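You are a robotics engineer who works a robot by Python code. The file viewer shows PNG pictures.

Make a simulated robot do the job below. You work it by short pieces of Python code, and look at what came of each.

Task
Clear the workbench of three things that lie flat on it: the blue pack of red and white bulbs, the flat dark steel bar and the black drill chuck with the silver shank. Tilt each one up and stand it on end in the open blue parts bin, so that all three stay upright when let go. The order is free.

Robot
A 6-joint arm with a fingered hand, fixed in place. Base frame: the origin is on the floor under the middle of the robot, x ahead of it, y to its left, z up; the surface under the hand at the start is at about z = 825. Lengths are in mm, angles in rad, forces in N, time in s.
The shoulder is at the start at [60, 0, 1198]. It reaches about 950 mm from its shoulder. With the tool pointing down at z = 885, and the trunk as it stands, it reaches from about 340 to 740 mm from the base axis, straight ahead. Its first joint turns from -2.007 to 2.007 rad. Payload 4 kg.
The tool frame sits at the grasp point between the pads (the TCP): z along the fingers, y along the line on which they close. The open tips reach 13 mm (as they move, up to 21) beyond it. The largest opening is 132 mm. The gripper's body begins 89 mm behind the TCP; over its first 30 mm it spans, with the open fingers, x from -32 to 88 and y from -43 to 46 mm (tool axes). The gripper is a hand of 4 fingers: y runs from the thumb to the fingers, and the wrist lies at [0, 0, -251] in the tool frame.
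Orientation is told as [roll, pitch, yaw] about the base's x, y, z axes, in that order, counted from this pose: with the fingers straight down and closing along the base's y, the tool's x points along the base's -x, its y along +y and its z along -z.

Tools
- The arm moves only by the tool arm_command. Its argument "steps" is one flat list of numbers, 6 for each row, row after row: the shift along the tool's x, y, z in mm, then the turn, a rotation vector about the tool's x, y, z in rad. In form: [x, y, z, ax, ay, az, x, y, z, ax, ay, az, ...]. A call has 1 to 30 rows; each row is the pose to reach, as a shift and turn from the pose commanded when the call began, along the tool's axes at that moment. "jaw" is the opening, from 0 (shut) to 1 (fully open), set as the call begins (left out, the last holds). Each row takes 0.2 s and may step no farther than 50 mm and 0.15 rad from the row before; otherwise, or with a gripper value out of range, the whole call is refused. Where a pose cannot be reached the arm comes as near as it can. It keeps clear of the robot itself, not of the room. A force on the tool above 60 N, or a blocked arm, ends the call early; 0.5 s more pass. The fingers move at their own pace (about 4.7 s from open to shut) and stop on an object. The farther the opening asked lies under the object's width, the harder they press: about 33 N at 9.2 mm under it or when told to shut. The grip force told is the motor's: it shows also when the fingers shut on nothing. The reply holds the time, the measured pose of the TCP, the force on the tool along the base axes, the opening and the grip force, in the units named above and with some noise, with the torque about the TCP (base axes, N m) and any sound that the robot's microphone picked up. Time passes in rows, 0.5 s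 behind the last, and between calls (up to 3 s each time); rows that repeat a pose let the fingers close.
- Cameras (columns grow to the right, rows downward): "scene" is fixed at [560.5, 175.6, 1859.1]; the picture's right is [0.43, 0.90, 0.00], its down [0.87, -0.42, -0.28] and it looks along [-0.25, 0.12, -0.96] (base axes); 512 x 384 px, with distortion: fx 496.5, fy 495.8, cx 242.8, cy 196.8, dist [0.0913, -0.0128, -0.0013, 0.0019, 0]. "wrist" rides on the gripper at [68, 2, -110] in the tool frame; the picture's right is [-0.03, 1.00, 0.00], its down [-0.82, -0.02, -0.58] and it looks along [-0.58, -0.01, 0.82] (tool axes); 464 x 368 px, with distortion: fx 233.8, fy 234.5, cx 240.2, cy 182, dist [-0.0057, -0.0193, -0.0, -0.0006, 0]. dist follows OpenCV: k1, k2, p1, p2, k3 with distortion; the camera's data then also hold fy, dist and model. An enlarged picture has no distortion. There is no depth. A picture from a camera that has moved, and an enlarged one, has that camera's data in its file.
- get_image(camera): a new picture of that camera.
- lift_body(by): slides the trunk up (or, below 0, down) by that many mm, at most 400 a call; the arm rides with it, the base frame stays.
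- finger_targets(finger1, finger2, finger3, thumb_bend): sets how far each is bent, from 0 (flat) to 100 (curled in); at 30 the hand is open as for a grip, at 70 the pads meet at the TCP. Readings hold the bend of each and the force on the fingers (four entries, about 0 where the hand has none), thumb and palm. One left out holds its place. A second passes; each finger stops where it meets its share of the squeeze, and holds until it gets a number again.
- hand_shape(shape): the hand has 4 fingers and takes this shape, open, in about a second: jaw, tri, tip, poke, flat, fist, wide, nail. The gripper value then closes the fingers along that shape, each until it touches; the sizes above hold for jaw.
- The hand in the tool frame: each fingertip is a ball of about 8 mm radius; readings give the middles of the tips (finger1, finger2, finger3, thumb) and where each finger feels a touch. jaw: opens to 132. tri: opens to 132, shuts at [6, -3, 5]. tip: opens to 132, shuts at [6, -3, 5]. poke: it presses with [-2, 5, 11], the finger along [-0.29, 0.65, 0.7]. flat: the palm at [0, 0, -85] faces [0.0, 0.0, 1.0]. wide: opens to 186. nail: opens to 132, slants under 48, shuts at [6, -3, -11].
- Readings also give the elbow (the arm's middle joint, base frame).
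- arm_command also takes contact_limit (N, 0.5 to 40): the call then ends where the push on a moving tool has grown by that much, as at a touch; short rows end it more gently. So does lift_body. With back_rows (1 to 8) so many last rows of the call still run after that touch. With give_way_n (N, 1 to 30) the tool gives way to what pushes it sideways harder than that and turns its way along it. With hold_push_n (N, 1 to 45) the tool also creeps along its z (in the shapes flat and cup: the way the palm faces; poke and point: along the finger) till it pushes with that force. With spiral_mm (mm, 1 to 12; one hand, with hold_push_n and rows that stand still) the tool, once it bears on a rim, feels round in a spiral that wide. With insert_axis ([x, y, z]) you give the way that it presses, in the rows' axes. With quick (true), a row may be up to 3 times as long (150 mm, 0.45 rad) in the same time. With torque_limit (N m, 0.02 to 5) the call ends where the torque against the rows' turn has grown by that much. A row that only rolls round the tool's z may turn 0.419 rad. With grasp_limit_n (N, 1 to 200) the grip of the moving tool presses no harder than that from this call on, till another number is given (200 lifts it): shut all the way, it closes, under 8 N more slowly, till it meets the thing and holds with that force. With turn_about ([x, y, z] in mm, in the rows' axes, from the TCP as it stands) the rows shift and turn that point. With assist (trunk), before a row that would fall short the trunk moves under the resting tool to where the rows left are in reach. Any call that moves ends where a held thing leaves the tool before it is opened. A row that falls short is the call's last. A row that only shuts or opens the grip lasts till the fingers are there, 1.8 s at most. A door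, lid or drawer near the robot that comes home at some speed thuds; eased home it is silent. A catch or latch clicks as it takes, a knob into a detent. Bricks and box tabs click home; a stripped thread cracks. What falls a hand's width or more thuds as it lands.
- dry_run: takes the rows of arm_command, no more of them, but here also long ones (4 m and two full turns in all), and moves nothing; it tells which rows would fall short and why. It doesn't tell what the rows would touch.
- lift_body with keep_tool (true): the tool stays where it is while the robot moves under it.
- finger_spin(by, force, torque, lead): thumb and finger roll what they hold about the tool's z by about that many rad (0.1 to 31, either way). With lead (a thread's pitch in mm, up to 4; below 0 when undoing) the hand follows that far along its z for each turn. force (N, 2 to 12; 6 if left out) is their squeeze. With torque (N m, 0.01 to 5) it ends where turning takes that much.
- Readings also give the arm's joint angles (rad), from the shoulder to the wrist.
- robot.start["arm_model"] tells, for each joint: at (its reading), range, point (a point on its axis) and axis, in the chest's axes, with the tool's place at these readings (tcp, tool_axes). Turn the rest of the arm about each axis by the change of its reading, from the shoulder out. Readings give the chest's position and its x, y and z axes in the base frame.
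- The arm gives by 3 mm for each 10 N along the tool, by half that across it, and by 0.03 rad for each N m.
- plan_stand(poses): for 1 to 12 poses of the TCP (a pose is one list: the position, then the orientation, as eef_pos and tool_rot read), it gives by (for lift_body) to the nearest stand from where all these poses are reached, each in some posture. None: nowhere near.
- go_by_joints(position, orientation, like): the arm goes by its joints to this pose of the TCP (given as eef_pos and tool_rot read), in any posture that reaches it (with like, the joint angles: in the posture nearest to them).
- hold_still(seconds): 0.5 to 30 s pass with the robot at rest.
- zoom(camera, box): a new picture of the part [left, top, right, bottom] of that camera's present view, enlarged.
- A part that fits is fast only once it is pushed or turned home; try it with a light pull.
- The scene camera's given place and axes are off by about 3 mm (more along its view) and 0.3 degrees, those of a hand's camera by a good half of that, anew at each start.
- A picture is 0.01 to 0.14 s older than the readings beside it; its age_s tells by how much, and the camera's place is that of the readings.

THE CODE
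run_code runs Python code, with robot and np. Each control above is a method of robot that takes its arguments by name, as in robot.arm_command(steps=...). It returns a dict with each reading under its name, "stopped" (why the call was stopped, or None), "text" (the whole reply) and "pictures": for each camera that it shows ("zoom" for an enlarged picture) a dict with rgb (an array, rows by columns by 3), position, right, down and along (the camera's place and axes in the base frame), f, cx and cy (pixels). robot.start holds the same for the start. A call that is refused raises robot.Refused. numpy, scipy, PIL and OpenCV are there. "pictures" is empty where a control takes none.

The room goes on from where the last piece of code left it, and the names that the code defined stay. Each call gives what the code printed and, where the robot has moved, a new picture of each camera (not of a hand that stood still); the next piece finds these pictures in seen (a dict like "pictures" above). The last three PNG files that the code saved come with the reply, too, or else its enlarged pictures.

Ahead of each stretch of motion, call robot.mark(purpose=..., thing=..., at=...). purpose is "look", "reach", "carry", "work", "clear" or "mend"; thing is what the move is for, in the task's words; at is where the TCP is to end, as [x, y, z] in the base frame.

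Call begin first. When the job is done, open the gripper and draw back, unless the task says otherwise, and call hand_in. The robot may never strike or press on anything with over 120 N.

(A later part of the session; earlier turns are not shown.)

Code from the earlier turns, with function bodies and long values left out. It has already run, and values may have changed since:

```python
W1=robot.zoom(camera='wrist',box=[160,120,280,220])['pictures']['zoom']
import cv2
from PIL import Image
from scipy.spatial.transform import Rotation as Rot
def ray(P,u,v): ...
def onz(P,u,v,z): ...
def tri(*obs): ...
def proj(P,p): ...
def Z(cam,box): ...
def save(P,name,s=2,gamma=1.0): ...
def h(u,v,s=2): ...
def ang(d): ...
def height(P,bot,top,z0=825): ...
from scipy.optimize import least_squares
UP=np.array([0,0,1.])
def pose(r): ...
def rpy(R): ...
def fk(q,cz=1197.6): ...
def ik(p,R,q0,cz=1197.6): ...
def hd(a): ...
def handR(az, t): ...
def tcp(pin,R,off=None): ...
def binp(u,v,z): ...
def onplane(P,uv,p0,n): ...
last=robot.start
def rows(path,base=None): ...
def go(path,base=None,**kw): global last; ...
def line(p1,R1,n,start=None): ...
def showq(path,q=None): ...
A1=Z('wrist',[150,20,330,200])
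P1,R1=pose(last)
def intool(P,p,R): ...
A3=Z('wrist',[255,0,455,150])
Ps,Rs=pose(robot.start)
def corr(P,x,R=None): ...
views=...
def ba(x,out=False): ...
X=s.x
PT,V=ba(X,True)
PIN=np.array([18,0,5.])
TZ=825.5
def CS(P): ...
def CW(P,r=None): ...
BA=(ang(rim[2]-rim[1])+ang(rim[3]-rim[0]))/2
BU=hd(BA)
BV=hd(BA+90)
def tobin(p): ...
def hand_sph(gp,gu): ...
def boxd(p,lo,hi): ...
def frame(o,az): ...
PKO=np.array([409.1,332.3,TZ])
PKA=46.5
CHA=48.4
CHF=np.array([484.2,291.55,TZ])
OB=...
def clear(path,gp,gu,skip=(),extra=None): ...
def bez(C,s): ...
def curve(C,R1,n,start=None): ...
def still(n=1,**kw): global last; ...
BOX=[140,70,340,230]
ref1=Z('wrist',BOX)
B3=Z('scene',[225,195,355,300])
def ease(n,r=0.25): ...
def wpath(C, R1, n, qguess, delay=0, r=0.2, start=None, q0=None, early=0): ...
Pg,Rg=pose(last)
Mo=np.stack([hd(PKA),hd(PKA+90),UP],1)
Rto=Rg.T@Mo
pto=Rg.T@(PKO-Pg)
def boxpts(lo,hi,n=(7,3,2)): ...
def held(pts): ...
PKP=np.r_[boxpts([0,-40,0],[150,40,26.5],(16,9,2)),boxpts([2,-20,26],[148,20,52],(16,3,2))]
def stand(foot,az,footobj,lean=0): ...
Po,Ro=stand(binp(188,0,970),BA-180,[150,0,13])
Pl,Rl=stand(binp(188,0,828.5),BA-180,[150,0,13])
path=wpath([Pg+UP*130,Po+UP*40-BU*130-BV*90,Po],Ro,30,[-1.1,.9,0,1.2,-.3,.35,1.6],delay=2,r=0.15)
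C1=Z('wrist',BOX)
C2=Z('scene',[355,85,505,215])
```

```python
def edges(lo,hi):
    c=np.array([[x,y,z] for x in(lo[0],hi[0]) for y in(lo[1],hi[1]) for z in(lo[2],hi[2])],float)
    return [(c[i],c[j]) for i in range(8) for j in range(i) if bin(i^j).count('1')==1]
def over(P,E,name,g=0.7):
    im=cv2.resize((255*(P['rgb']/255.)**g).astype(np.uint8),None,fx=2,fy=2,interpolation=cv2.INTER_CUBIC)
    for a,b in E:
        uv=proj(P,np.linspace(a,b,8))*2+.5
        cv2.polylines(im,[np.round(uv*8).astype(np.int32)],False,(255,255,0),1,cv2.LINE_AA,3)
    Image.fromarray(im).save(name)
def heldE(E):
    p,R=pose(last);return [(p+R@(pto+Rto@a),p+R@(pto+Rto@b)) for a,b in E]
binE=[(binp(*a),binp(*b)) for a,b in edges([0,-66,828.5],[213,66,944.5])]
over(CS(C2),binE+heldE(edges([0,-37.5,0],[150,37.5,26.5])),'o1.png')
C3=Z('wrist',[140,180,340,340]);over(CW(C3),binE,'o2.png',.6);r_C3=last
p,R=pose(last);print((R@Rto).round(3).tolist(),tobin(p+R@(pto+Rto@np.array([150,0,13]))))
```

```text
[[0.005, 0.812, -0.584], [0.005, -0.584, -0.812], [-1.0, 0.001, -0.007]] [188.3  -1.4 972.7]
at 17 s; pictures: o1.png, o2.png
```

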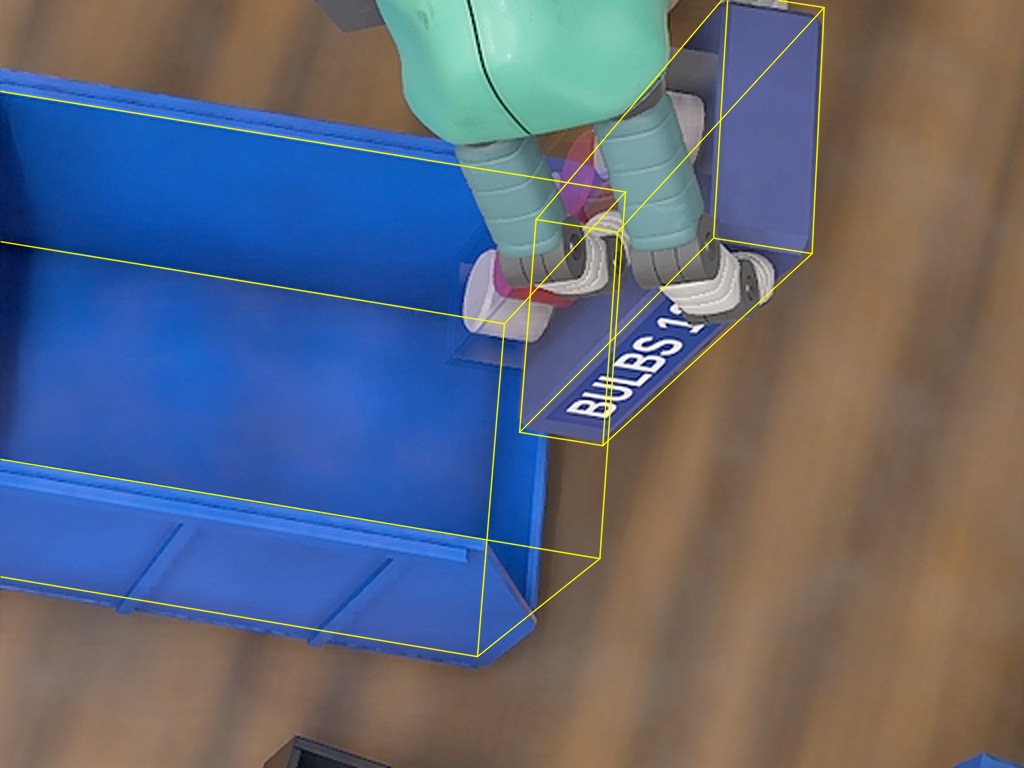

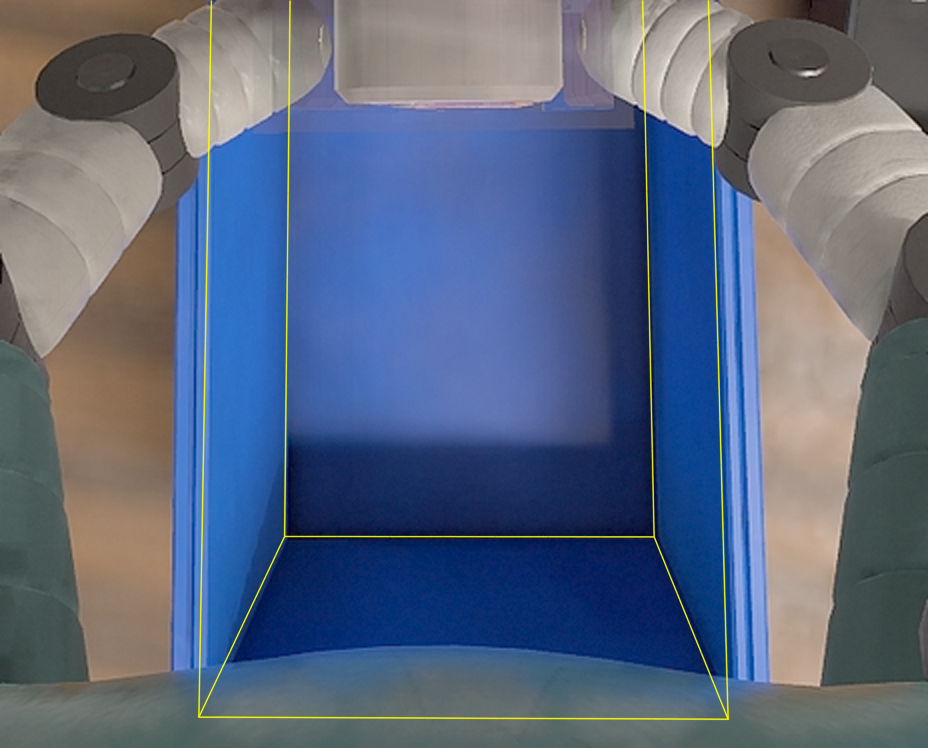

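```python
last=robot.lift_body(by=-134);print(last['eef_pos'],last['wrist_force'],last['stopped'])
p,R=pose(last);print(tobin(p+R@(pto+Rto@np.array([150,0,13]))))
if not last['stopped']:
    go([(p-UP*i*1.0+BV*min(i,4)*0.3,R) for i in range(1,16)],contact_limit=2)
    p,R=pose(last);print((R@Rto).round(3).tolist(),tobin(p+R@(pto+Rto@np.array([150,0,13]))))
C2=Z('scene',[335,95,465,205]);save(C2,'c2.png',2,0.7)
```

```text
[381.9, 652.8, 967.0] [0.0, -0.7, -1.0] None
[189.2  -1.4 837.3]
rows 15 max step 1.0 mm 0.000 rad
time_s: 21.8
eef_pos: [380.1, 652.0, 957.1]
tool_rot: [0.001, 0.71, -2.182]
wrist_force: [-0.6, -0.2, 0.1]
wrist_torque: [-0.01, 0.07, 0.04]
finger_gap: 57.5
grasp_force: 12.7
shape: jaw
bend: [49.0, 61.0, 60.0, 48.0]
finger forces: [11.3, 7.9, 7.9, 0.0, 10.9, 0.0]
fingertips: [[18.9, 42.3, 4.6], [-18.1, 24.2, 4.4], [-17.9, -25.1, 5.4], [18.3, -43.8, 5.1]]
touch: [[18.3, 37.2, 4.8], [-18.4, 17.9, 4.5], [-17.8, -19.4, 5.2], [18.3, -37.8, 5.4]]
joint angles: [-1.161, 0.808, 0.0, 1.431, -0.578, 0.243, 2.29]
elbow: [183.6, 285.2, 1306.0]
joints allow a turn about the tool's z of: [0.698, -5.236]
trunk travel left (down, up): [-770.0, 220.0]
chest position: [1.1, -0.2, 1064.4]
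chest axes: [[1.0, 0.0, 0.0], [0.0, 1.0, 0.0], [0.0, 0.0, 1.0]]
stopped in row 12: the force on the tool changed by as much as was asked; the commanded pose now lies on the row's line, as far along as the tool got
[[0.004, 0.814, -0.58], [0.006, -0.58, -0.814], [-1.0, -0.0, -0.007]] [187.6  -0.3 827.4]
at 22 s; pictures: scene, wrist, c2.png
```

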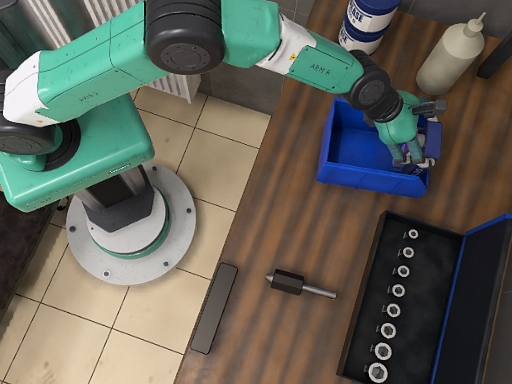

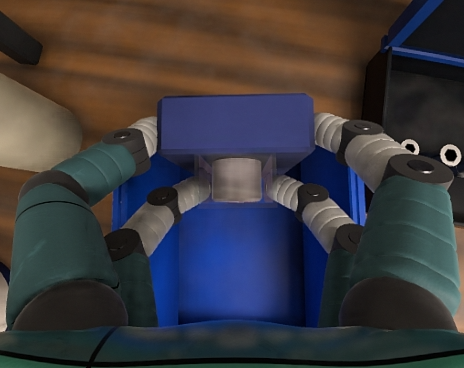

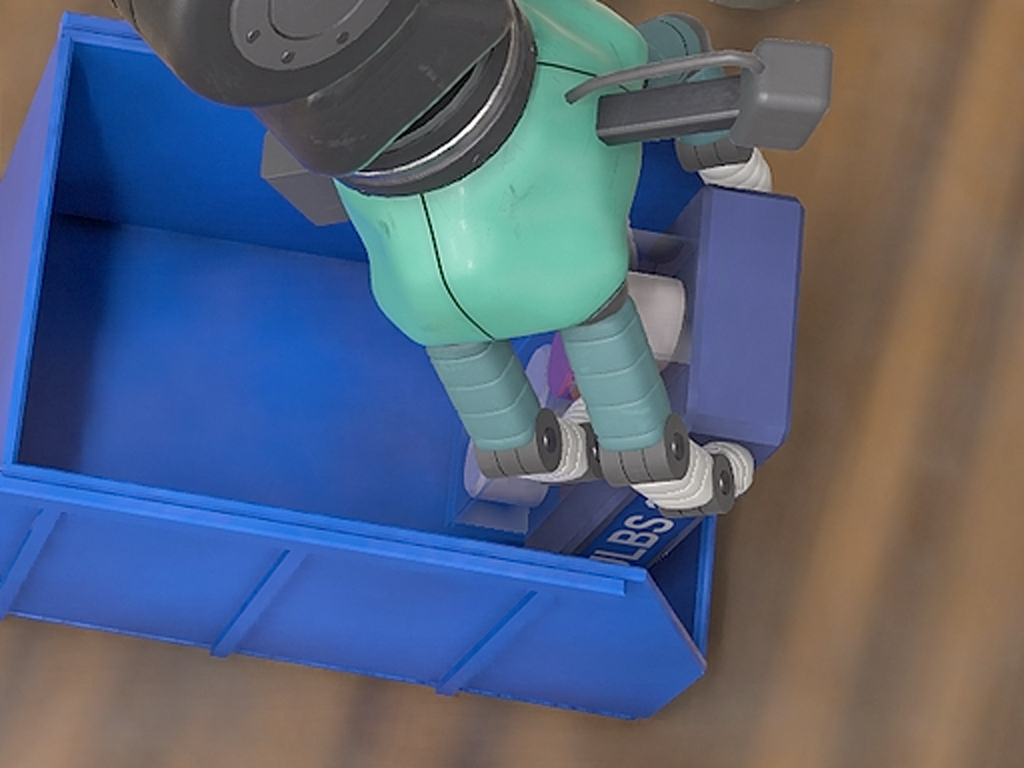

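```python
p,R=pose(last)
robot.mark(purpose='clear',thing='blue pack of bulbs',at=[float(x) for x in p+UP*134])
last=robot.finger_targets(finger1=41,finger2=52,finger3=52,thumb_bend=41);print(last['text'])
C2=Z('scene',[335,95,465,205]);save(C2,'c2.png',2,0.7)
```

```text
time_s: 22.8
eef_pos: [380.3, 652.2, 957.0]
tool_rot: [0.003, 0.709, -2.184]
wrist_force: [-1.1, 0.2, -0.6]
mean force: [0.21, -0.19, 0.14]
wrist_torque: [0.0, 0.0, 0.0]
finger_gap: 98.0
grasp_force: 0.1
shape: fingers
bend: [41.0, 53.0, 52.0, 43.0]
finger forces: [0.1, 0.0, 0.0, 0.0, 0.0, 0.0]
fingertips: [[18.2, 55.4, 5.2], [-18.0, 36.5, 5.6], [-18.1, -38.0, 5.0], [17.7, -58.1, 4.4]]
joint angles: [-1.161, 0.808, 0.0, 1.431, -0.583, 0.243, 2.295]
elbow: [183.6, 285.2, 1306.0]
trunk travel left (down, up): [-770.0, 220.0]
chest position: [1.1, -0.2, 1064.4]
chest axes: [[1.0, 0.0, 0.0], [0.0, 1.0, 0.0], [0.0, 0.0, 1.0]]
at 23 s; pictures: scene, wrist, c2.png
```

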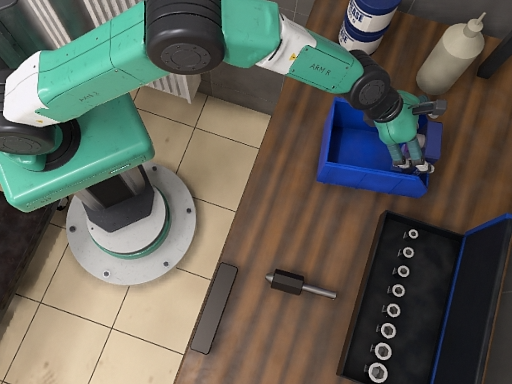

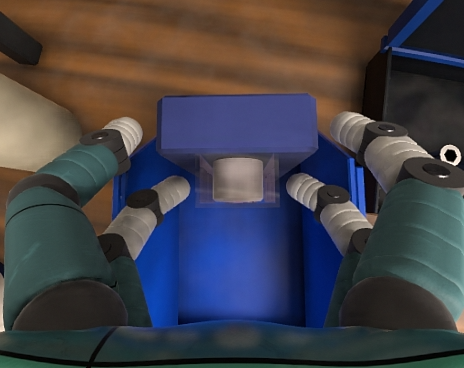

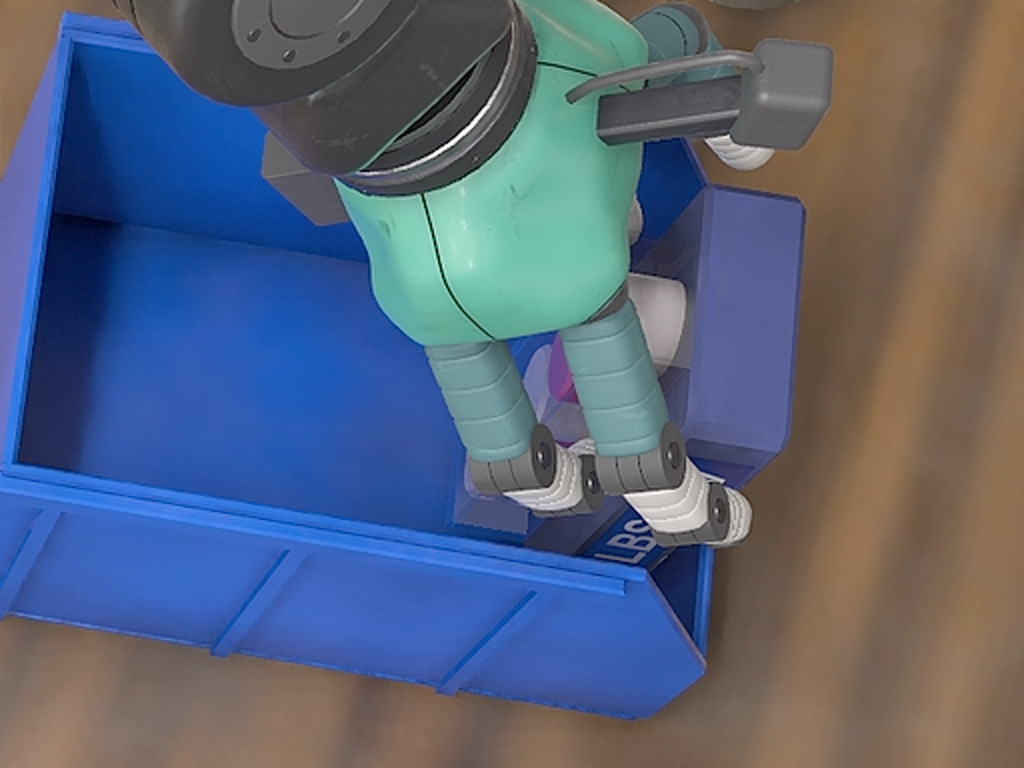

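```python
last=robot.lift_body(by=134);print(last['eef_pos'],last['wrist_force'],last['stopped'])
for k in('pack','blister'):OB.pop(k)
OB['packB']=(tobin,[148,-41,828],[202,41,979])
Rc=handR(CHA,50);pinC=CHF+hd(CHA)*8+UP*18.5;G=tcp(pinC,Rc)
p,R=pose(last);pre=G+UP*35-hd(CHA)*10
path=wpath([p-BU*110-BV*80,pre+UP*90-hd(CHA)*25,pre],Rc,30,[-0.46,1.14,0,2.24,-0.33,-1.09,-1.67],r=0.16)
clear(path,98,98)
d=robot.dry_run(steps=rows(path));print(d['text'])
if 'every row is in reach' in d['text']:
    robot.mark(purpose='reach',thing='black drill chuck',at=[float(x) for x in G])
    go(path,jaw=54/132,grasp_limit_n=200);print(pre,rpy(Rc).round(3).tolist())
```

```text
[380.7, 653.0, 1091.9] [-0.2, 0.0, 0.0] None
end q [-0.47, 1.05, 0.0, 2.28, -0.33, -1.05, -1.65] 0.0
{'chuck': (38.1, 29), 'chuck2': (39.8, 25)}
rows 30 max step 18.8 mm 0.131 rad
every row is in reach
fingertips at the last pose, as now bent (base frame): [[438.0, 327.0, 879.0], [468.0, 331.0, 907.0], [524.0, 281.0, 906.0], [522.0, 251.0, 879.0]]
rows 30 max step 18.8 mm 0.131 rad
time_s: 31.2
eef_pos: [485.0, 295.5, 895.7]
tool_rot: [0.006, -0.87, 0.836]
wrist_force: [0.0, 0.2, 0.0]
wrist_torque: [-0.02, 0.01, 0.01]
finger_gap: 54.0
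grasp_force: 0.0
shape: jaw
bend: [54.0, 54.0, 54.0, 54.0]
finger forces: [0.1, 0.0, 0.0, 0.0, 0.0, 0.0]
fingertips: [[18.2, 34.2, 5.2], [-18.8, 35.3, 5.0], [-17.2, -35.5, 5.1], [18.2, -35.5, 5.6]]
joint angles: [-0.473, 1.047, 0.0, 2.292, -0.321, -1.058, -1.649]
elbow: [377.4, 162.3, 1360.5]
joints allow a turn about the tool's z of: [4.538, -1.222]
trunk travel left (down, up): [-904.0, 86.0]
chest position: [0.8, -0.5, 1196.5]
chest axes: [[1.0, 0.0, 0.0], [0.0, 1.0, -0.0002], [0.0, 0.0002, 1.0]]
[488.  295.8 896. ] [-0.0, -0.873, 0.845]
at 31 s; pictures: scene, wrist
```

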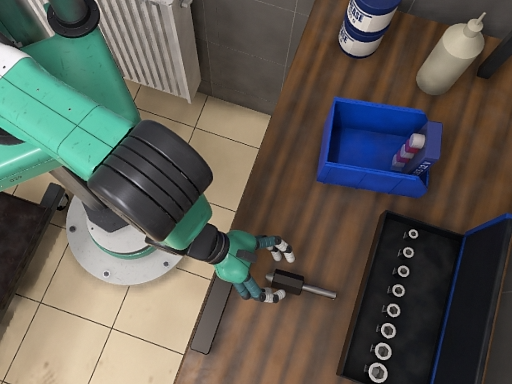

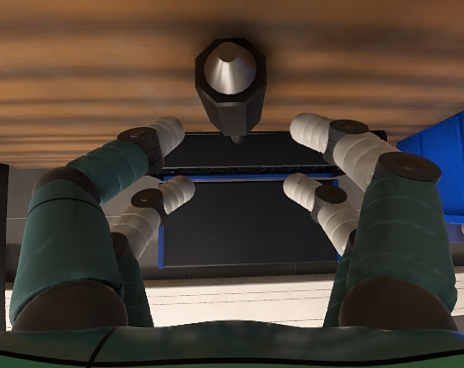

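```python
def ring(x,r,n=16,ph=0): 
    P=[np.array([x,r*np.cos(a),r*np.sin(a)]) for a in ph+np.arange(n)*2*np.pi/n];return P,[(P[i],P[i-1]) for i in range(n)]
c0=onz(V['Sb'],*h(93,300),844);c1=onz(V['Sb'],*h(933,537),844);print(c0,c1,np.linalg.norm(c1-c0),ang(c1-c0),(CHF-c0)@hd(CHA))
ro=18.9/np.cos(np.pi/8)
a,Ea=ring(17.5,ro,8,np.pi/8);b,Eb=ring(74.5,ro,8,np.pi/8)
CHE=Ea+Eb+list(zip(a,b))+ring(0,5.2)[1]+ring(144,7.7)[1]
CHO=CHF-hd(CHA)*17.5+UP*18.6;Mc=np.stack([hd(CHA),hd(CHA+90),UP],1)
E=[(CHO+Mc@a,CHO+Mc@b) for a,b in CHE]
D1=Z('wrist',[150,25,320,160]);over(CW(D1),E,'o1.png',.6)
D2=Z('scene',[255,250,345,315]);over(CS(D2),E,'o2.png',.6)
```

```text
[473. 279. 844.] [568.9 387.1 844. ] 144.52789356383894 48.410343407182545 16.824454495847007
at 31 s; pictures: o1.png, o2.png
```

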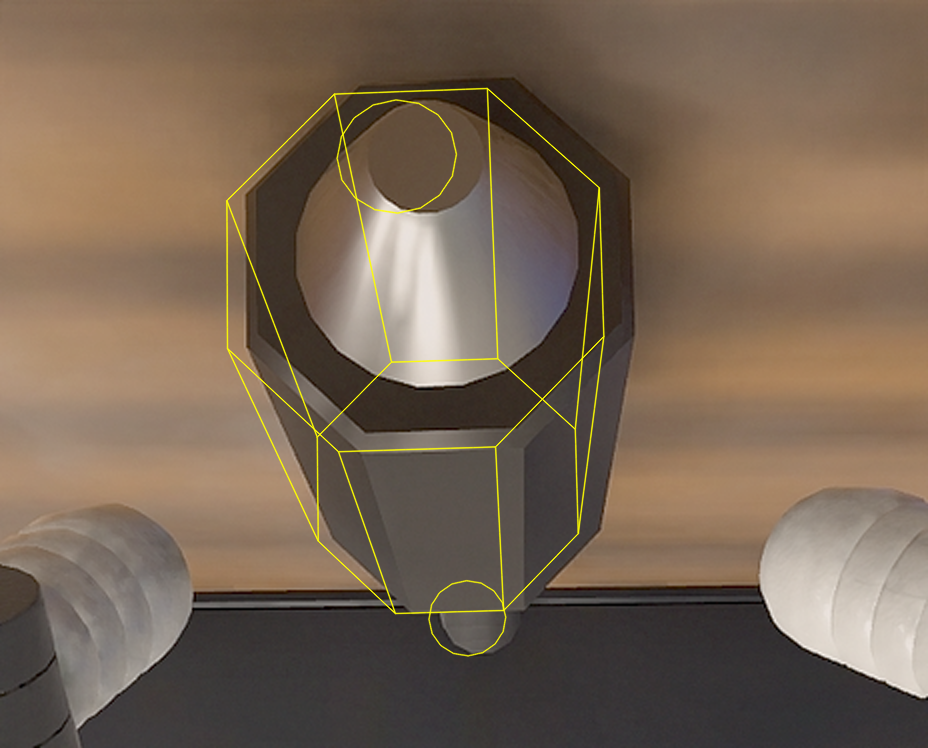

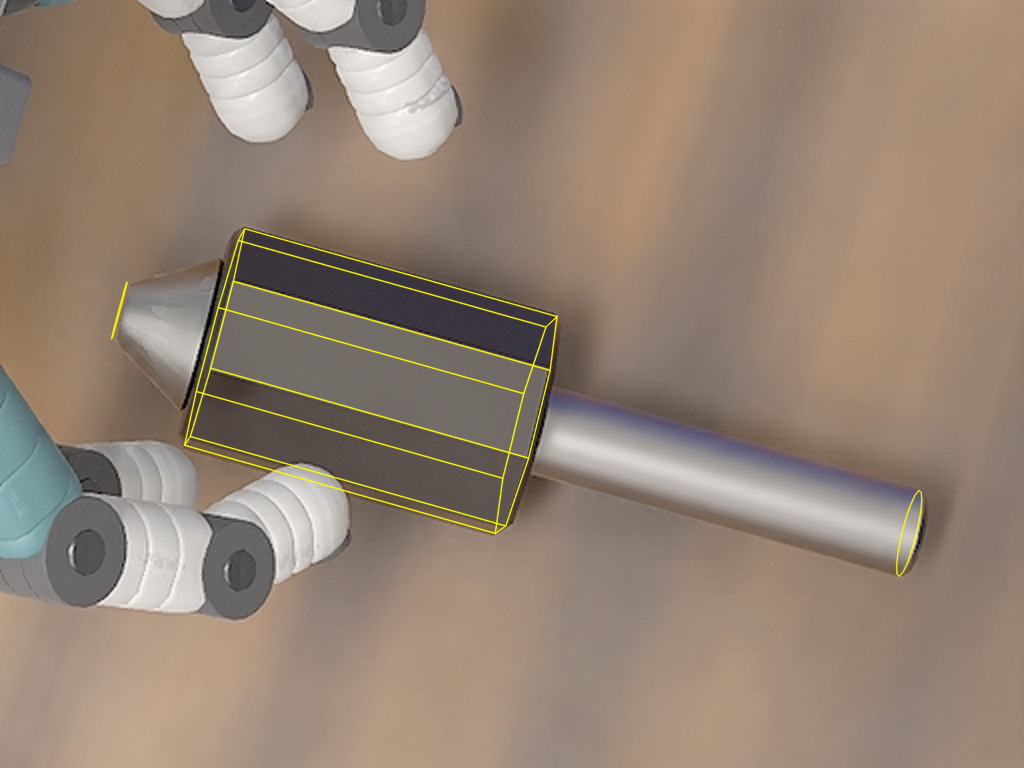

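```python
p,R=pose(last)
for P,r in((D1,last),(last['pictures']['wrist'],last),(A1,None),(C3,r_C3),(W1,robot.start)):
    pp,RR=(P1,R1) if r is None else pose(r);Q=intool(P,pp,RR);print(Q['position'],Q['right'].round(4).tolist(),Q['along'].round(4).tolist())
def balls(P,g,gu=None):
    p,R=pose(last);E=[]
    for x,gg in((18,g),(-18,g if gu is None else gu)):
        for s in(1,-1):
            c=p+R@np.array([x,s*(gg/2+8),5]);d=c-P['position'];d/=np.linalg.norm(d);e1=np.cross(d,P['right']);e1/=np.linalg.norm(e1);e2=np.cross(d,e1)
            Q=[c+8.2*(e1*np.cos(a)+e2*np.sin(a)) for a in np.arange(20)*np.pi/10];E+=[(Q[i],Q[i-1]) for i in range(20)]
    return E
over(CS(D2),balls(CS(D2),54),'o2.png',.6)
D3=Z('wrist',[130,60,350,230]);over(CW(D3),balls(CW(D3),54)+E,'o1.png',.6)
print(fk(last['joint angles'],last['chest position'][2])[0],p)
```

```text
Traceback (most recent call last):
  File "code23", line 3, in <module>
    for P,r in((D1,last),(last['pictures']['wrist'],last),(A1,None),(C3,r_C3),(W1,robot.start)):
                          ~~~~~~~~~~~~~~~~^^^^^^^^^
KeyError: 'wrist'
at 31 s; pictures: none, as the robot has not moved
```

```python
p,R=pose(last)
for P,r in((D1,last),(A1,None),(A3,None),(C3,r_C3),(W1,robot.start)):
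    pp,RR=(P1,R1) if r is None else pose(r);Q=intool(P,pp,RR);print(Q['position'],Q['right'].round(4).tolist(),Q['along'].round(4).tolist())
def balls(P,g,gu=None):
    p,R=pose(last);E=[]
    for x,gg in((18,g),(-18,g if gu is None else gu)):
        for s in(1,-1):
            c=p+R@np.array([x,s*(gg/2+8),5]);d=c-P['position'];d/=np.linalg.norm(d);e1=np.cross(d,P['right']);e1/=np.linalg.norm(e1);e2=np.cross(d,e1)
            Q=[c+8.2*(e1*np.cos(a)+e2*np.sin(a)) for a in np.arange(20)*np.pi/10];E+=[(Q[i],Q[i-1]) for i in range(20)]
    return E
over(CS(D2),balls(CS(D2),54),'o2.png',.6)
D3=Z('wrist',[130,30,350,230]);over(CW(D3),balls(CW(D3),54)+E,'o1.png',.6)
print(intool(D3,p,R)['position'])
print(fk(last['joint angles'],last['chest position'][2])[0],p)
g=robot.get_image(camera='wrist');print(g.keys(),g['text'])
```

```text
[  69.2    2.8 -108.3] [-0.0267, 0.9996, -0.0002] [-0.5778, -0.0151, 0.816]
[  68.4   -0.7 -108.8] [-0.0248, 0.9996, 0.0001] [-0.5759, -0.0144, 0.8175]
[  68.4   -0.7 -108.8] [-0.0248, 0.9996, 0.0001] [-0.5759, -0.0144, 0.8175]
[  69.1    2.1 -108.4] [-0.0241, 0.9997, 0.0031] [-0.5787, -0.0166, 0.8154]
[  68.2    1.9 -108.8] [-0.027, 0.9997, -0.0007] [-0.5773, -0.0151, 0.8165]
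[  69.2    2.8 -108.3]
[485.7 295.6 895.9] [485.  295.5 895.7]
dict_keys(['stopped', 'text', 'taken', 'pictures']) taken
at 31 s; pictures: o2.png, o1.png
```

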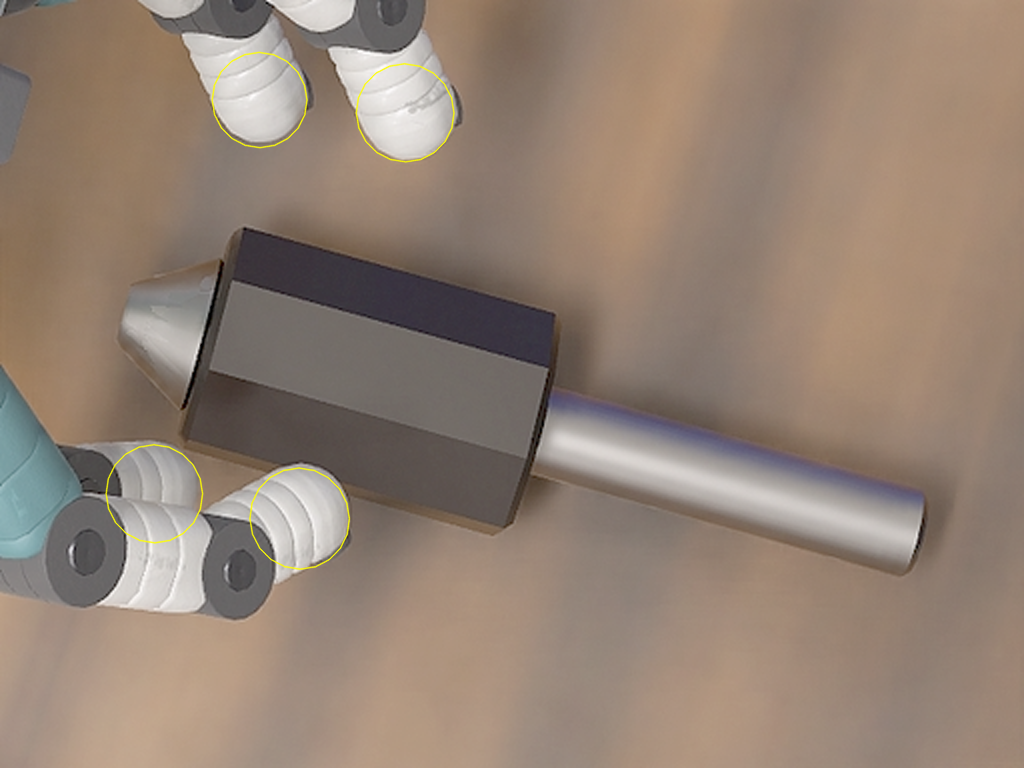

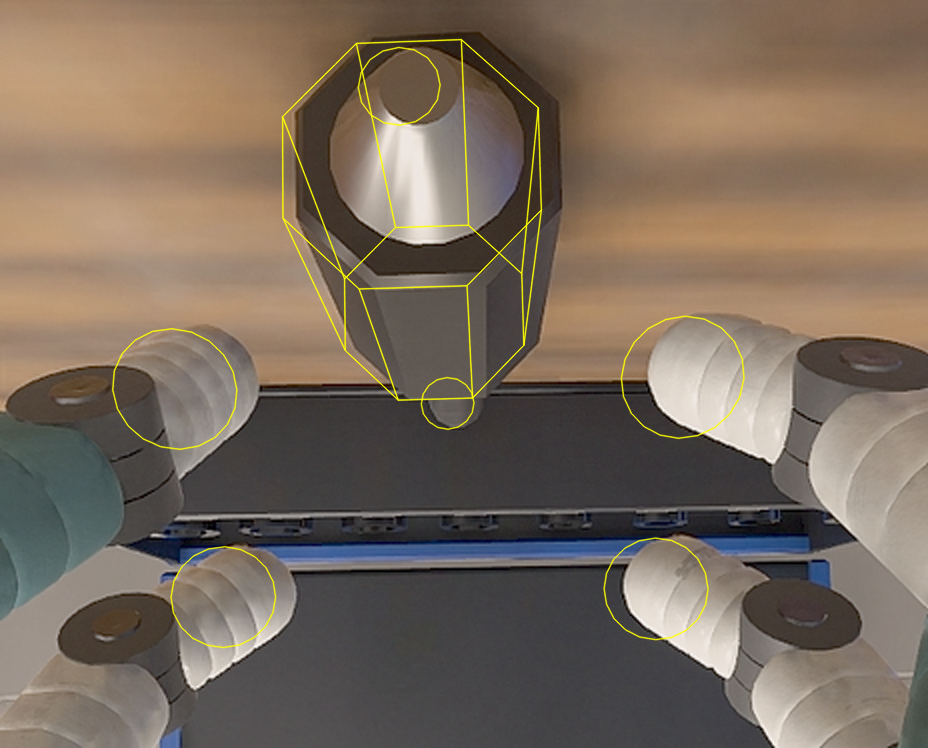

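```python
MT={k:np.mean([intool(P,*pr)[k] for P,pr in((D1,pose(last)),(A1,(P1,R1)),(C3,pose(r_C3)),(W1,(Ps,Rs)))],0) for k in('position','right','down','along')}
def mount(P,p,R):
    Q=dict(P);Q['position']=p+R@MT['position']
    for k in('right','down','along'):Q[k]=R@MT[k]
    return Q
for k,(P,RR) in list(views.items()):
    if RR is not None: views[k]=(mount(P,*((P1,R1) if k in('A1','A3') else (Ps,Rs))),RR)
s=least_squares(ba,X,x_scale=[1,1,1,.002,.002,.002]*2+[1,1]);X=s.x
print(X.round(4).tolist(),np.sqrt(np.mean(s.fun**2)));PT,V=ba(X,True)
def CW(P,r=None):
    p,R=pose(last if r is None else r);return corr(mount(P,p,R),X[:6],R)
rim=np.array([onz(V['S3'],*h(*q),944.5) for q in [(284,122),(238,481),(768,568),(800,206)]]);print(tobin(rim))
CHF=(PT['c0']+PT['c2'])/2;print(CHF);zc=CHF[2]-18.9;CHF[2]=TZ
CHO=CHF-hd(CHA)*17;CHO[2]=zc
a,Ea=ring(17,ro,8,np.pi/8);b,Eb=ring(74,ro,8,np.pi/8)
CHE=Ea+Eb+list(zip(a,b))+ring(0,5.2)[1]+ring(144,7.7)[1]
E=[(CHO+Mc@a,CHO+Mc@b) for a,b in CHE]
over(CW(D3),balls(CW(D3),54)+E,'o1.png',.6)
over(CW(C3,r_C3),binE,'o2.png',.6)
```

```text
[-3.4627, 1.0578, 0.4244, -0.002, 0.0031, -0.0042, -0.8413, 1.6273, -1.5343, 0.0064, -0.004, -0.0004, 826.4482, 8.1696] 0.4988880016747792
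c0 [478.1 296.9 863.3] [0.0, 0.3, 0.3]
c1 [515.7 339.6 863. ] [0.2, 0.5, 0.5]
c2 [489.9 285.9 863.7] [0.3, 0.3, 0.3]
c3 [527.5 328.4 863.1] [0.1, 0.1]
c4 [469.6 304.2 851.5] [0.2, 0.2, 0.3]
c5 [507.2 347.2 851.8] [0.3, 0.5, 0.5]
c6 [469.8 304.1 836. ] [0.0, 0.0]
pNRb [435.2 307.  826.8] [0.2, 0.2, 0.2]
pNRt [435.  307.3 850. ] [0.3, 0.4, 0.4]
pNLb [382.7 356.1 826.5] [0.0, 0.0]
pNLt [382.8 356.4 850. ] [0.4, 0.7, 0.6]
pRNb [440.8 307.5 826.4] [0.0, 0.0]
pRNt [441.  307.2 850.8] [0.0, 0.0]
pRFb [538.1 410.9 825.6] [0.3, 0.3]
pRFt [536.3 408.5 850.6] [0.2, 0.2]
pLNt [382.9 362.1 849.2] [0.2, 0.2]
pLFt [480.1 465.3 848.1] [0.2, 0.2]
b0 [409.  206.3 841.5] [0.1, 0.1]
b1 [409.3 212.2 841.4] [0.3, 0.3]
b2 [431.9 234.1 840.9] [0.1, 0.1]
b3 [437.  234.  840.8] [0.1, 0.1]
binb [334.6 471.9 827.6] [0.0, 0.0]
[[ -1.4  66.  944.5]
 [ -0.3 -65.9 944.5]
 [174.2 -65.2 944.5]
 [174.7  65.9 944.5]]
[484.  291.4 863.5]
at 31 s; pictures: o1.png, o2.png
```

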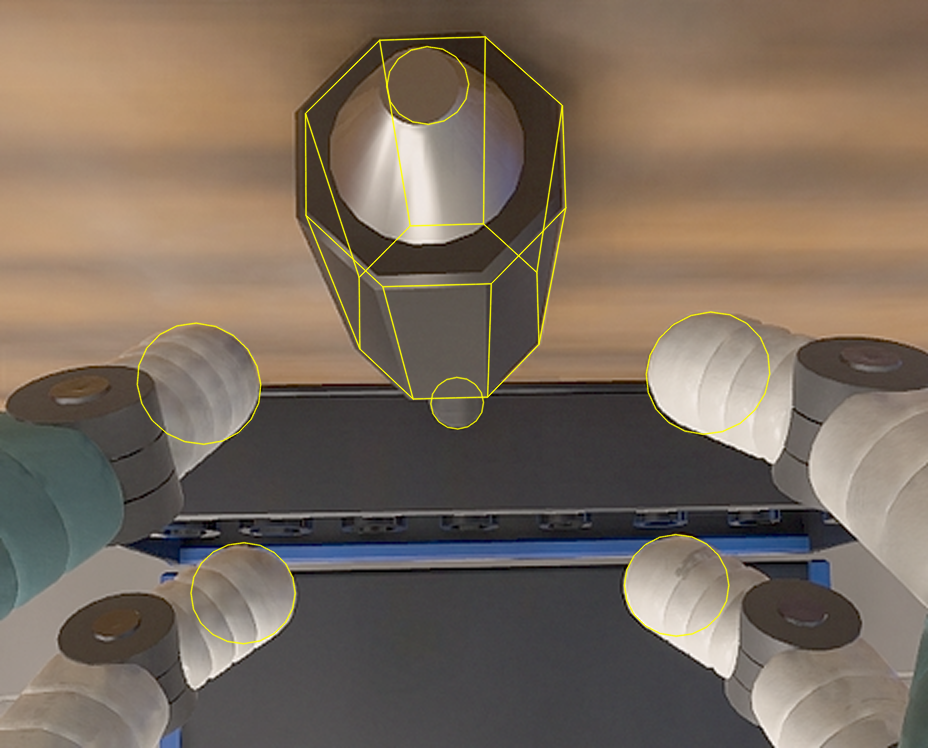

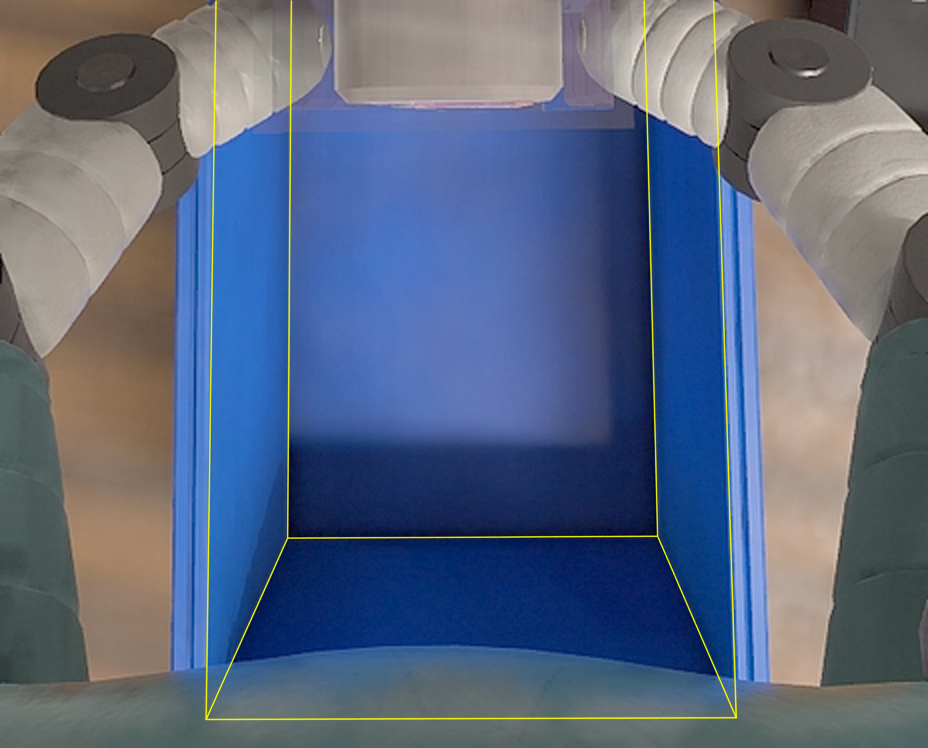

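```python
pinC=CHO+hd(CHA)*25-hd(CHA+90)*0.4;pinC[2]=844.2;G=tcp(pinC,Rc)
go(line(G,Rc,6),jaw=48/132);print(G,rpy(Rc).round(3).tolist())
p,R=pose(last);print('pin in chuck',Mc.T@(p+R@PIN-CHO),Rot.from_matrix(R@Rc.T).as_rotvec().round(4).tolist())
CB=[160,70,320,210]
D3=Z('wrist',CB);over(CW(D3),balls(CW(D3),48)+E,'o1.png',.6)
```

```text
rows 6 max step 8.1 mm 0.001 rad
time_s: 32.6
eef_pos: [495.1, 301.9, 862.7]
tool_rot: [0.006, -0.87, 0.836]
wrist_force: [-0.1, -0.8, 0.4]
wrist_torque: [0.03, 0.01, 0.01]
finger_gap: 47.7
grasp_force: 0.1
shape: jaw
bend: [55.0, 56.0, 56.0, 55.0]
finger forces: [0.0, 0.1, 0.0, 0.0, 0.1, 0.0]
fingertips: [[18.4, 32.2, 5.7], [-17.3, 31.5, 4.9], [-18.4, -31.4, 4.5], [17.5, -32.5, 4.4]]
joint angles: [-0.478, 1.143, 0.0, 2.203, -0.316, -1.061, -1.649]
elbow: [385.6, 170.8, 1325.7]
joints allow a turn about the tool's z of: [4.538, -1.222]
trunk travel left (down, up): [-904.0, 86.0]
chest position: [0.9, -0.7, 1196.5]
chest axes: [[1.0, 0.0, -0.0001], [0.0, 1.0, 0.0], [0.0001, 0.0, 1.0]]
[494.7 302.9 861.2] [-0.0, -0.873, 0.845]
pin in chuck [24.5 -1.2  1.1] [0.0006, 0.0047, -0.0041]
at 33 s; pictures: scene, wrist, o1.png
```

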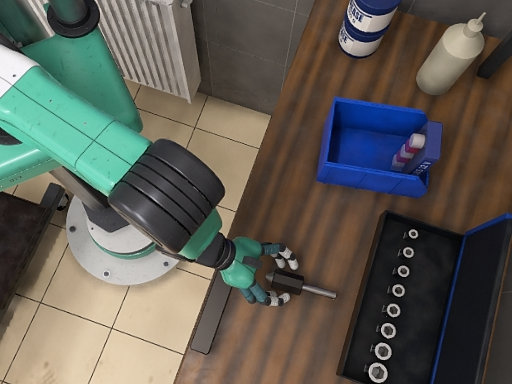

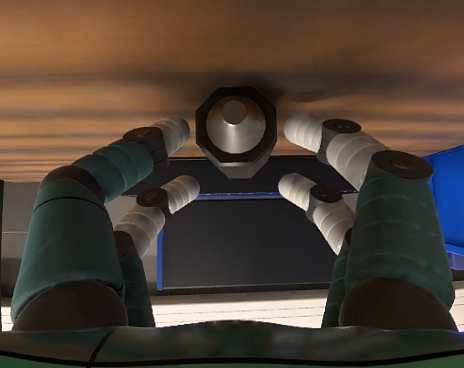

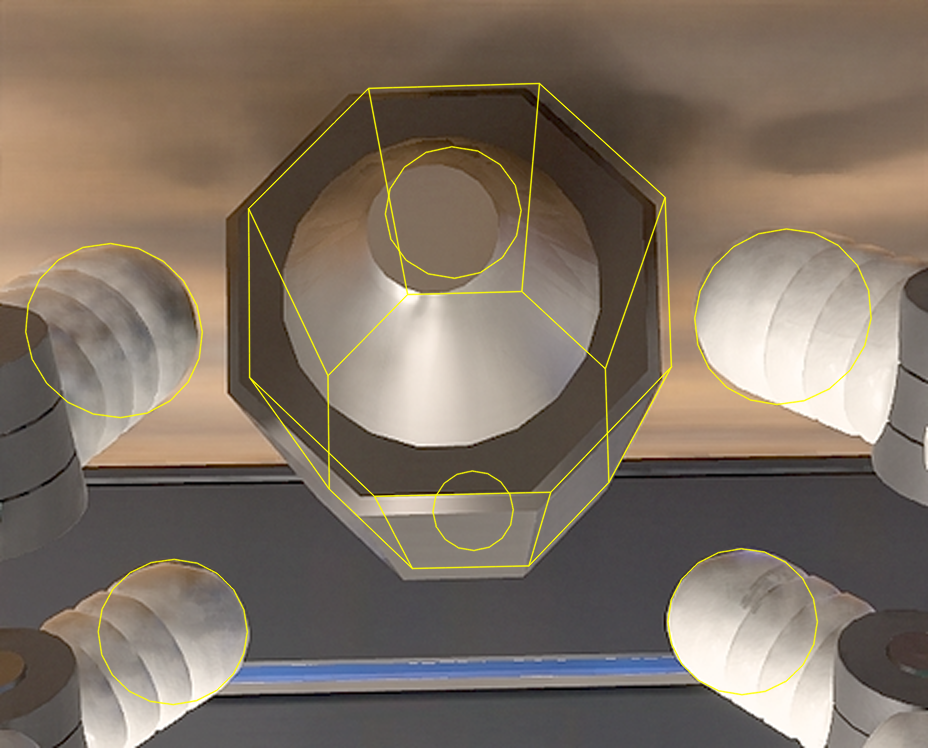

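```python
r_open=last
still(1,jaw=20/132)
D4=Z('wrist',CB);r_D4=last;save(D4,'d4.png',2,.6)
D5=Z('scene',[255,250,345,315]);over(CS(D5),E,'o2.png',.6)
```

```text
time_s: 34.7
eef_pos: [494.8, 302.3, 863.1]
tool_rot: [0.003, -0.871, 0.845]
wrist_force: [1.2, 0.0, 0.1]
mean force: [0.38, -0.12, 0.23]
wrist_torque: [-0.01, -0.03, -0.04]
finger_gap: 26.2
grasp_force: 23.3
shape: jaw
bend: [60.0, 73.0, 73.0, 60.0]
finger forces: [25.0, 0.0, 0.0, 0.0, 25.8, 0.0]
fingertips: [[17.8, 24.2, 4.9], [-18.0, 5.6, -1.1], [-18.1, -4.4, -0.7], [18.8, -22.6, 4.9]]
touch: [[17.9, 20.0, 5.0], -, -, [18.6, -18.8, 5.5]]
joint angles: [-0.476, 1.141, 0.0, 2.203, -0.325, -1.061, -1.653]
elbow: [388.8, 170.3, 1322.5]
joints allow a turn about the tool's z of: [4.538, -1.222]
trunk travel left (down, up): [-904.0, 86.0]
chest position: [1.0, -0.7, 1196.5]
chest axes: [[1.0, 0.0, -0.0002], [0.0, 1.0, 0.0], [0.0002, 0.0, 1.0]]
at 35 s; pictures: scene, wrist, d4.png, o2.png
```

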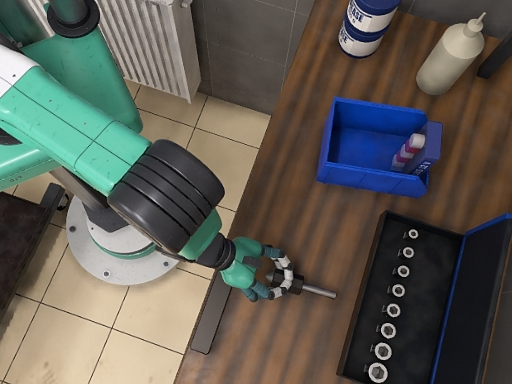

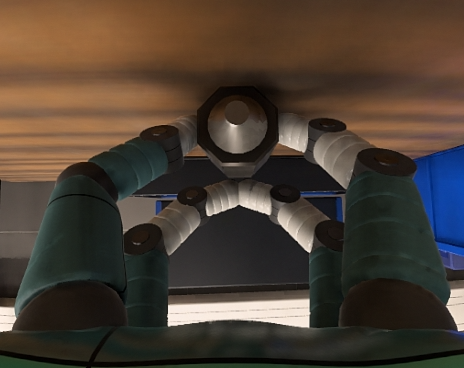

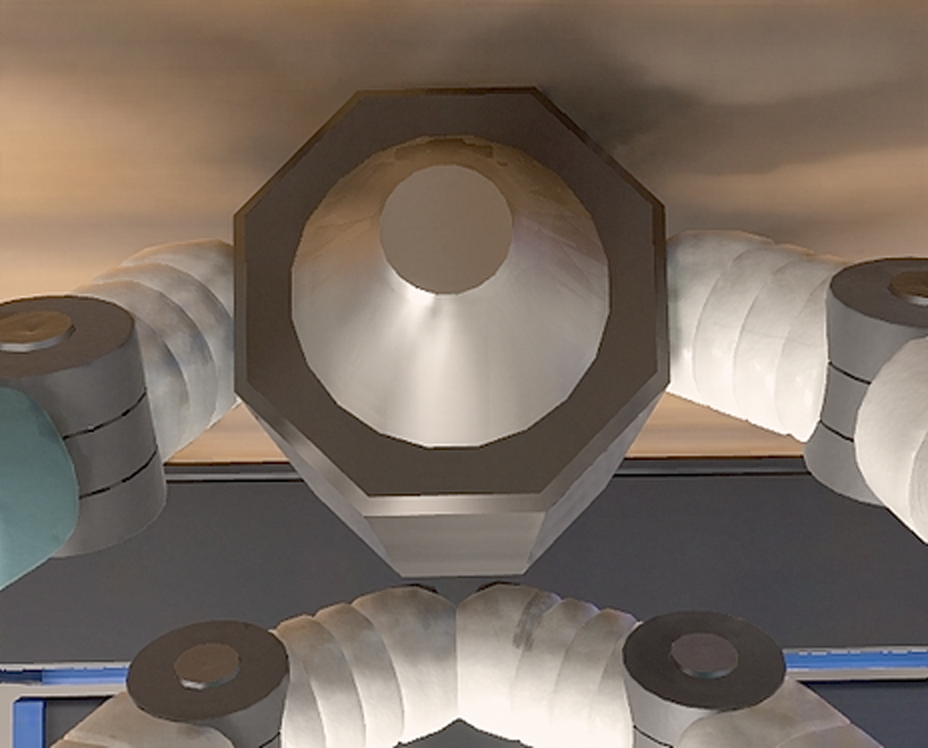

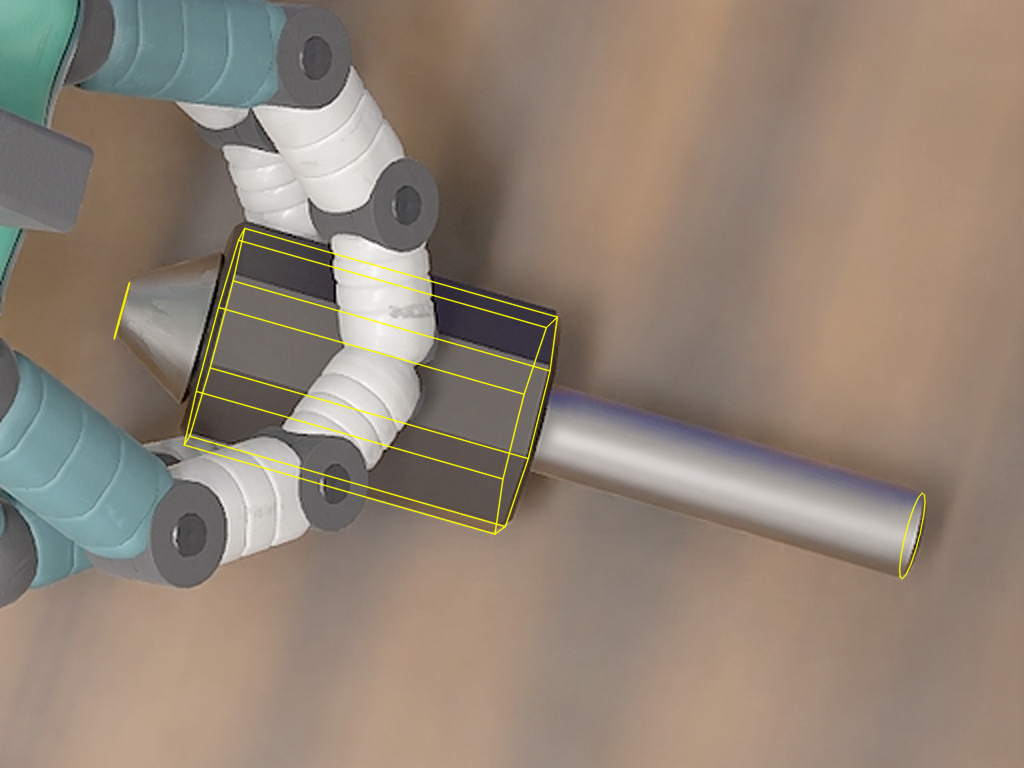

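```python
from scipy.interpolate import PchipInterpolator as PC
from scipy.optimize import brentq
Pg,Rg=pose(last);Rg=Rot.from_matrix([Rg,pose(r_open)[1]]).mean().as_matrix()
Mc=np.stack([hd(48.1),hd(138.1),UP],1)
Rto=Rg.T@Mc;pto=PIN-Rto@np.array([24.5,0,0])+[0,0.3,0]
pin0=Pg+Rg@PIN;rad=ang(pin0-[60.9,-0.7,0]);cz=last['chest position'][2]
def hh(f): f=np.radians(f);return max(18.9*np.cos(f)+51*np.sin(f),7.7*np.cos(f)+119.5*np.sin(f))-18.9+min(np.degrees(f)/5,1)*2
def q5(f):
    R=handR(rad,50-f);W=tcp(pin0+UP*hh(f),R)-R[:,2]*251.4
    q,_=ik(W-UP*251.4,handR(rad,0),np.array([-.6,1,0,1.8,0,.4,-1.57]),cz);return q[5]-np.radians(50-f)
fs=brentq(q5,20,60);print(rad,fs)
Po,Ro=stand(binp(43,32,972),-4,[144,0,0]);pinO=Po+Ro@PIN
N=30;F=np.r_[90*ease(25,0.3),np.full(5,90.)]
ks=np.interp(fs,F[:25],np.arange(1,26));AZ=PC([0,1,ks,29,30],[48.3,48.3,rad,-4,-4])
k0=13;S=np.r_[np.zeros(k0),ease(N-k0,0.35)]
D=pinO-(pin0+UP*hh(90));path=[]
dR0=Rot.from_matrix(handR(48.3,50).T@pose(last)[1]).as_rotvec();dR1=Rot.from_matrix(handR(-4,-40).T@Ro).as_rotvec()
for k in range(1,N+1):
    f=F[k-1];R=handR(float(AZ(k)),50-f)@Rot.from_rotvec(dR0*(1-k/N)+dR1*k/N).as_matrix()
    pin=pin0+UP*hh(f)+bez([np.zeros(3),UP*95+D*[.1,.1,0],D*[.5,.5,1]+UP*20,D],S[k-1]);path.append((tcp(pin,R),R))
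showq(path)
CHP=np.array(sum([ring(x,r,8,np.pi/8)[0] for x,r in[(0,5),(17,ro),(45,ro),(75,ro),(100,8),(120,8),(144,8)]],[]))
sk=('chuck','chuck2','nose')
clear(path,32,10,skip=sk);clear(path[3:],0,0,skip=sk,extra=held(CHP))
print(robot.dry_run(steps=rows(path))['text'])
```

```text
34.73420097148689 31.076983589977697
[494.8 302.3 863.2] [-0.47, 1.14, 0.0, 2.21, -0.33, -1.06, -1.65] 0.0
[494.9 302.4 863.8] [-0.48, 1.13, 0.0, 2.21, -0.32, -1.04, -1.65] 0.0
[495.3 302.6 865.3] [-0.49, 1.11, 0.0, 2.21, -0.3, -1.01, -1.64] 0.0
[495.9 303.  867.9] [-0.51, 1.08, 0.0, 2.2, -0.26, -0.93, -1.62] 0.0
[496.7 303.4 870.5] [-0.53, 1.05, 0.0, 2.18, -0.23, -0.83, -1.6] 0.0
[497.8 304.  876.4] [-0.55, 1.0, 0.0, 2.16, -0.19, -0.68, -1.57] 0.0
[499.  304.5 885.1] [-0.57, 0.95, 0.0, 2.12, -0.16, -0.51, -1.54] 0.0
[500.3 304.9 893.8] [-0.59, 0.91, 0.0, 2.06, -0.13, -0.32, -1.52] 0.0
[501.4 305.2 902. ] [-0.6, 0.89, 0.0, 1.99, -0.13, -0.14, -1.47] 0.0
[502.5 305.3 909.7] [-0.6, 0.87, 0.0, 1.92, 0.1, 0.04, -1.66] 0.0
[503.5 305.4 916.6] [-0.6, 0.87, 0.0, 1.83, -0.02, 0.22, -1.52] 0.0
[504.5 305.2 922.9] [-0.6, 0.89, 0.0, 1.74, -0.01, 0.39, -1.49] 0.0
[505.3 304.9 928.4] [-0.6, 0.91, 0.0, 1.64, 0.0, 0.56, -1.46] 0.0
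[505.9 304.5 933.7] [-0.59, 0.94, 0.0, 1.53, 0.02, 0.72, -1.44] 0.0
[505.6 305.1 941.6] [-0.59, 0.97, 0.0, 1.42, 0.04, 0.88, -1.41] 0.0
[503.5 307.7 954.2] [-0.58, 1.0, 0.0, 1.31, 0.06, 1.05, -1.38] 0.0
[498.5 313.7 971.9] [-0.58, 1.03, 0.0, 1.19, 0.1, 1.22, -1.35] 0.0
[489.6 324.5 993.1] [-0.59, 1.06, 0.0, 1.08, 0.13, 1.39, -1.3] 0.0
[ 476.9  340.  1014.5] [-0.6, 1.09, 0.0, 0.96, 0.18, 1.55, -1.23] 0.0
[ 461.3  359.1 1033.4] [-0.62, 1.12, 0.0, 0.87, 0.24, 1.67, -1.16] 0.0
[ 443.4  381.3 1049.6] [-0.64, 1.14, 0.0, 0.8, 0.31, 1.76, -1.08] 0.0
[ 423.3  406.4 1063.1] [-0.68, 1.14, 0.0, 0.76, 0.37, 1.8, -1.0] 0.0
[ 401.4  434.1 1073.9] [-0.72, 1.14, 0.0, 0.74, 0.43, 1.81, -0.91] 0.0
[ 377.7  464.2 1081.7] [-0.77, 1.14, 0.0, 0.72, 0.47, 1.8, -0.83] 0.0
[ 353.1  495.7 1086.2] [-0.82, 1.15, 0.0, 0.69, 0.52, 1.78, -0.75] 0.0
[ 330.4  524.7 1087.2] [-0.87, 1.17, 0.0, 0.64, 0.55, 1.77, -0.67] 0.0
[ 313.1  546.9 1086.1] [-0.91, 1.2, 0.0, 0.58, 0.58, 1.77, -0.6] 0.0
[ 302.6  560.4 1084.6] [-0.94, 1.22, 0.0, 0.53, 0.59, 1.77, -0.56] 0.0
[ 298.3  565.9 1083.8] [-0.94, 1.24, 0.0, 0.5, 0.6, 1.78, -0.54] 0.0
[ 297.7  566.7 1083.7] [-0.95, 1.24, 0.0, 0.5, 0.6, 1.78, -0.54] 0.0
{'table': (12.5, 0), 'bar': (13.1, 0)}
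{'rear': (28.9, 20), 'left': (37.6, 26), 'right': (28.2, 20), 'table': (3.5, 0)}
rows 30 max step 40.3 mm 0.101 rad
every row is in reach
fingertips at the last pose, as now bent (base frame): [[283.0, 593.0, 1089.0], [312.0, 572.0, 1070.0], [312.0, 562.0, 1070.0], [278.0, 546.0, 1089.0]]
at 35 s; pictures: scene, wrist
```

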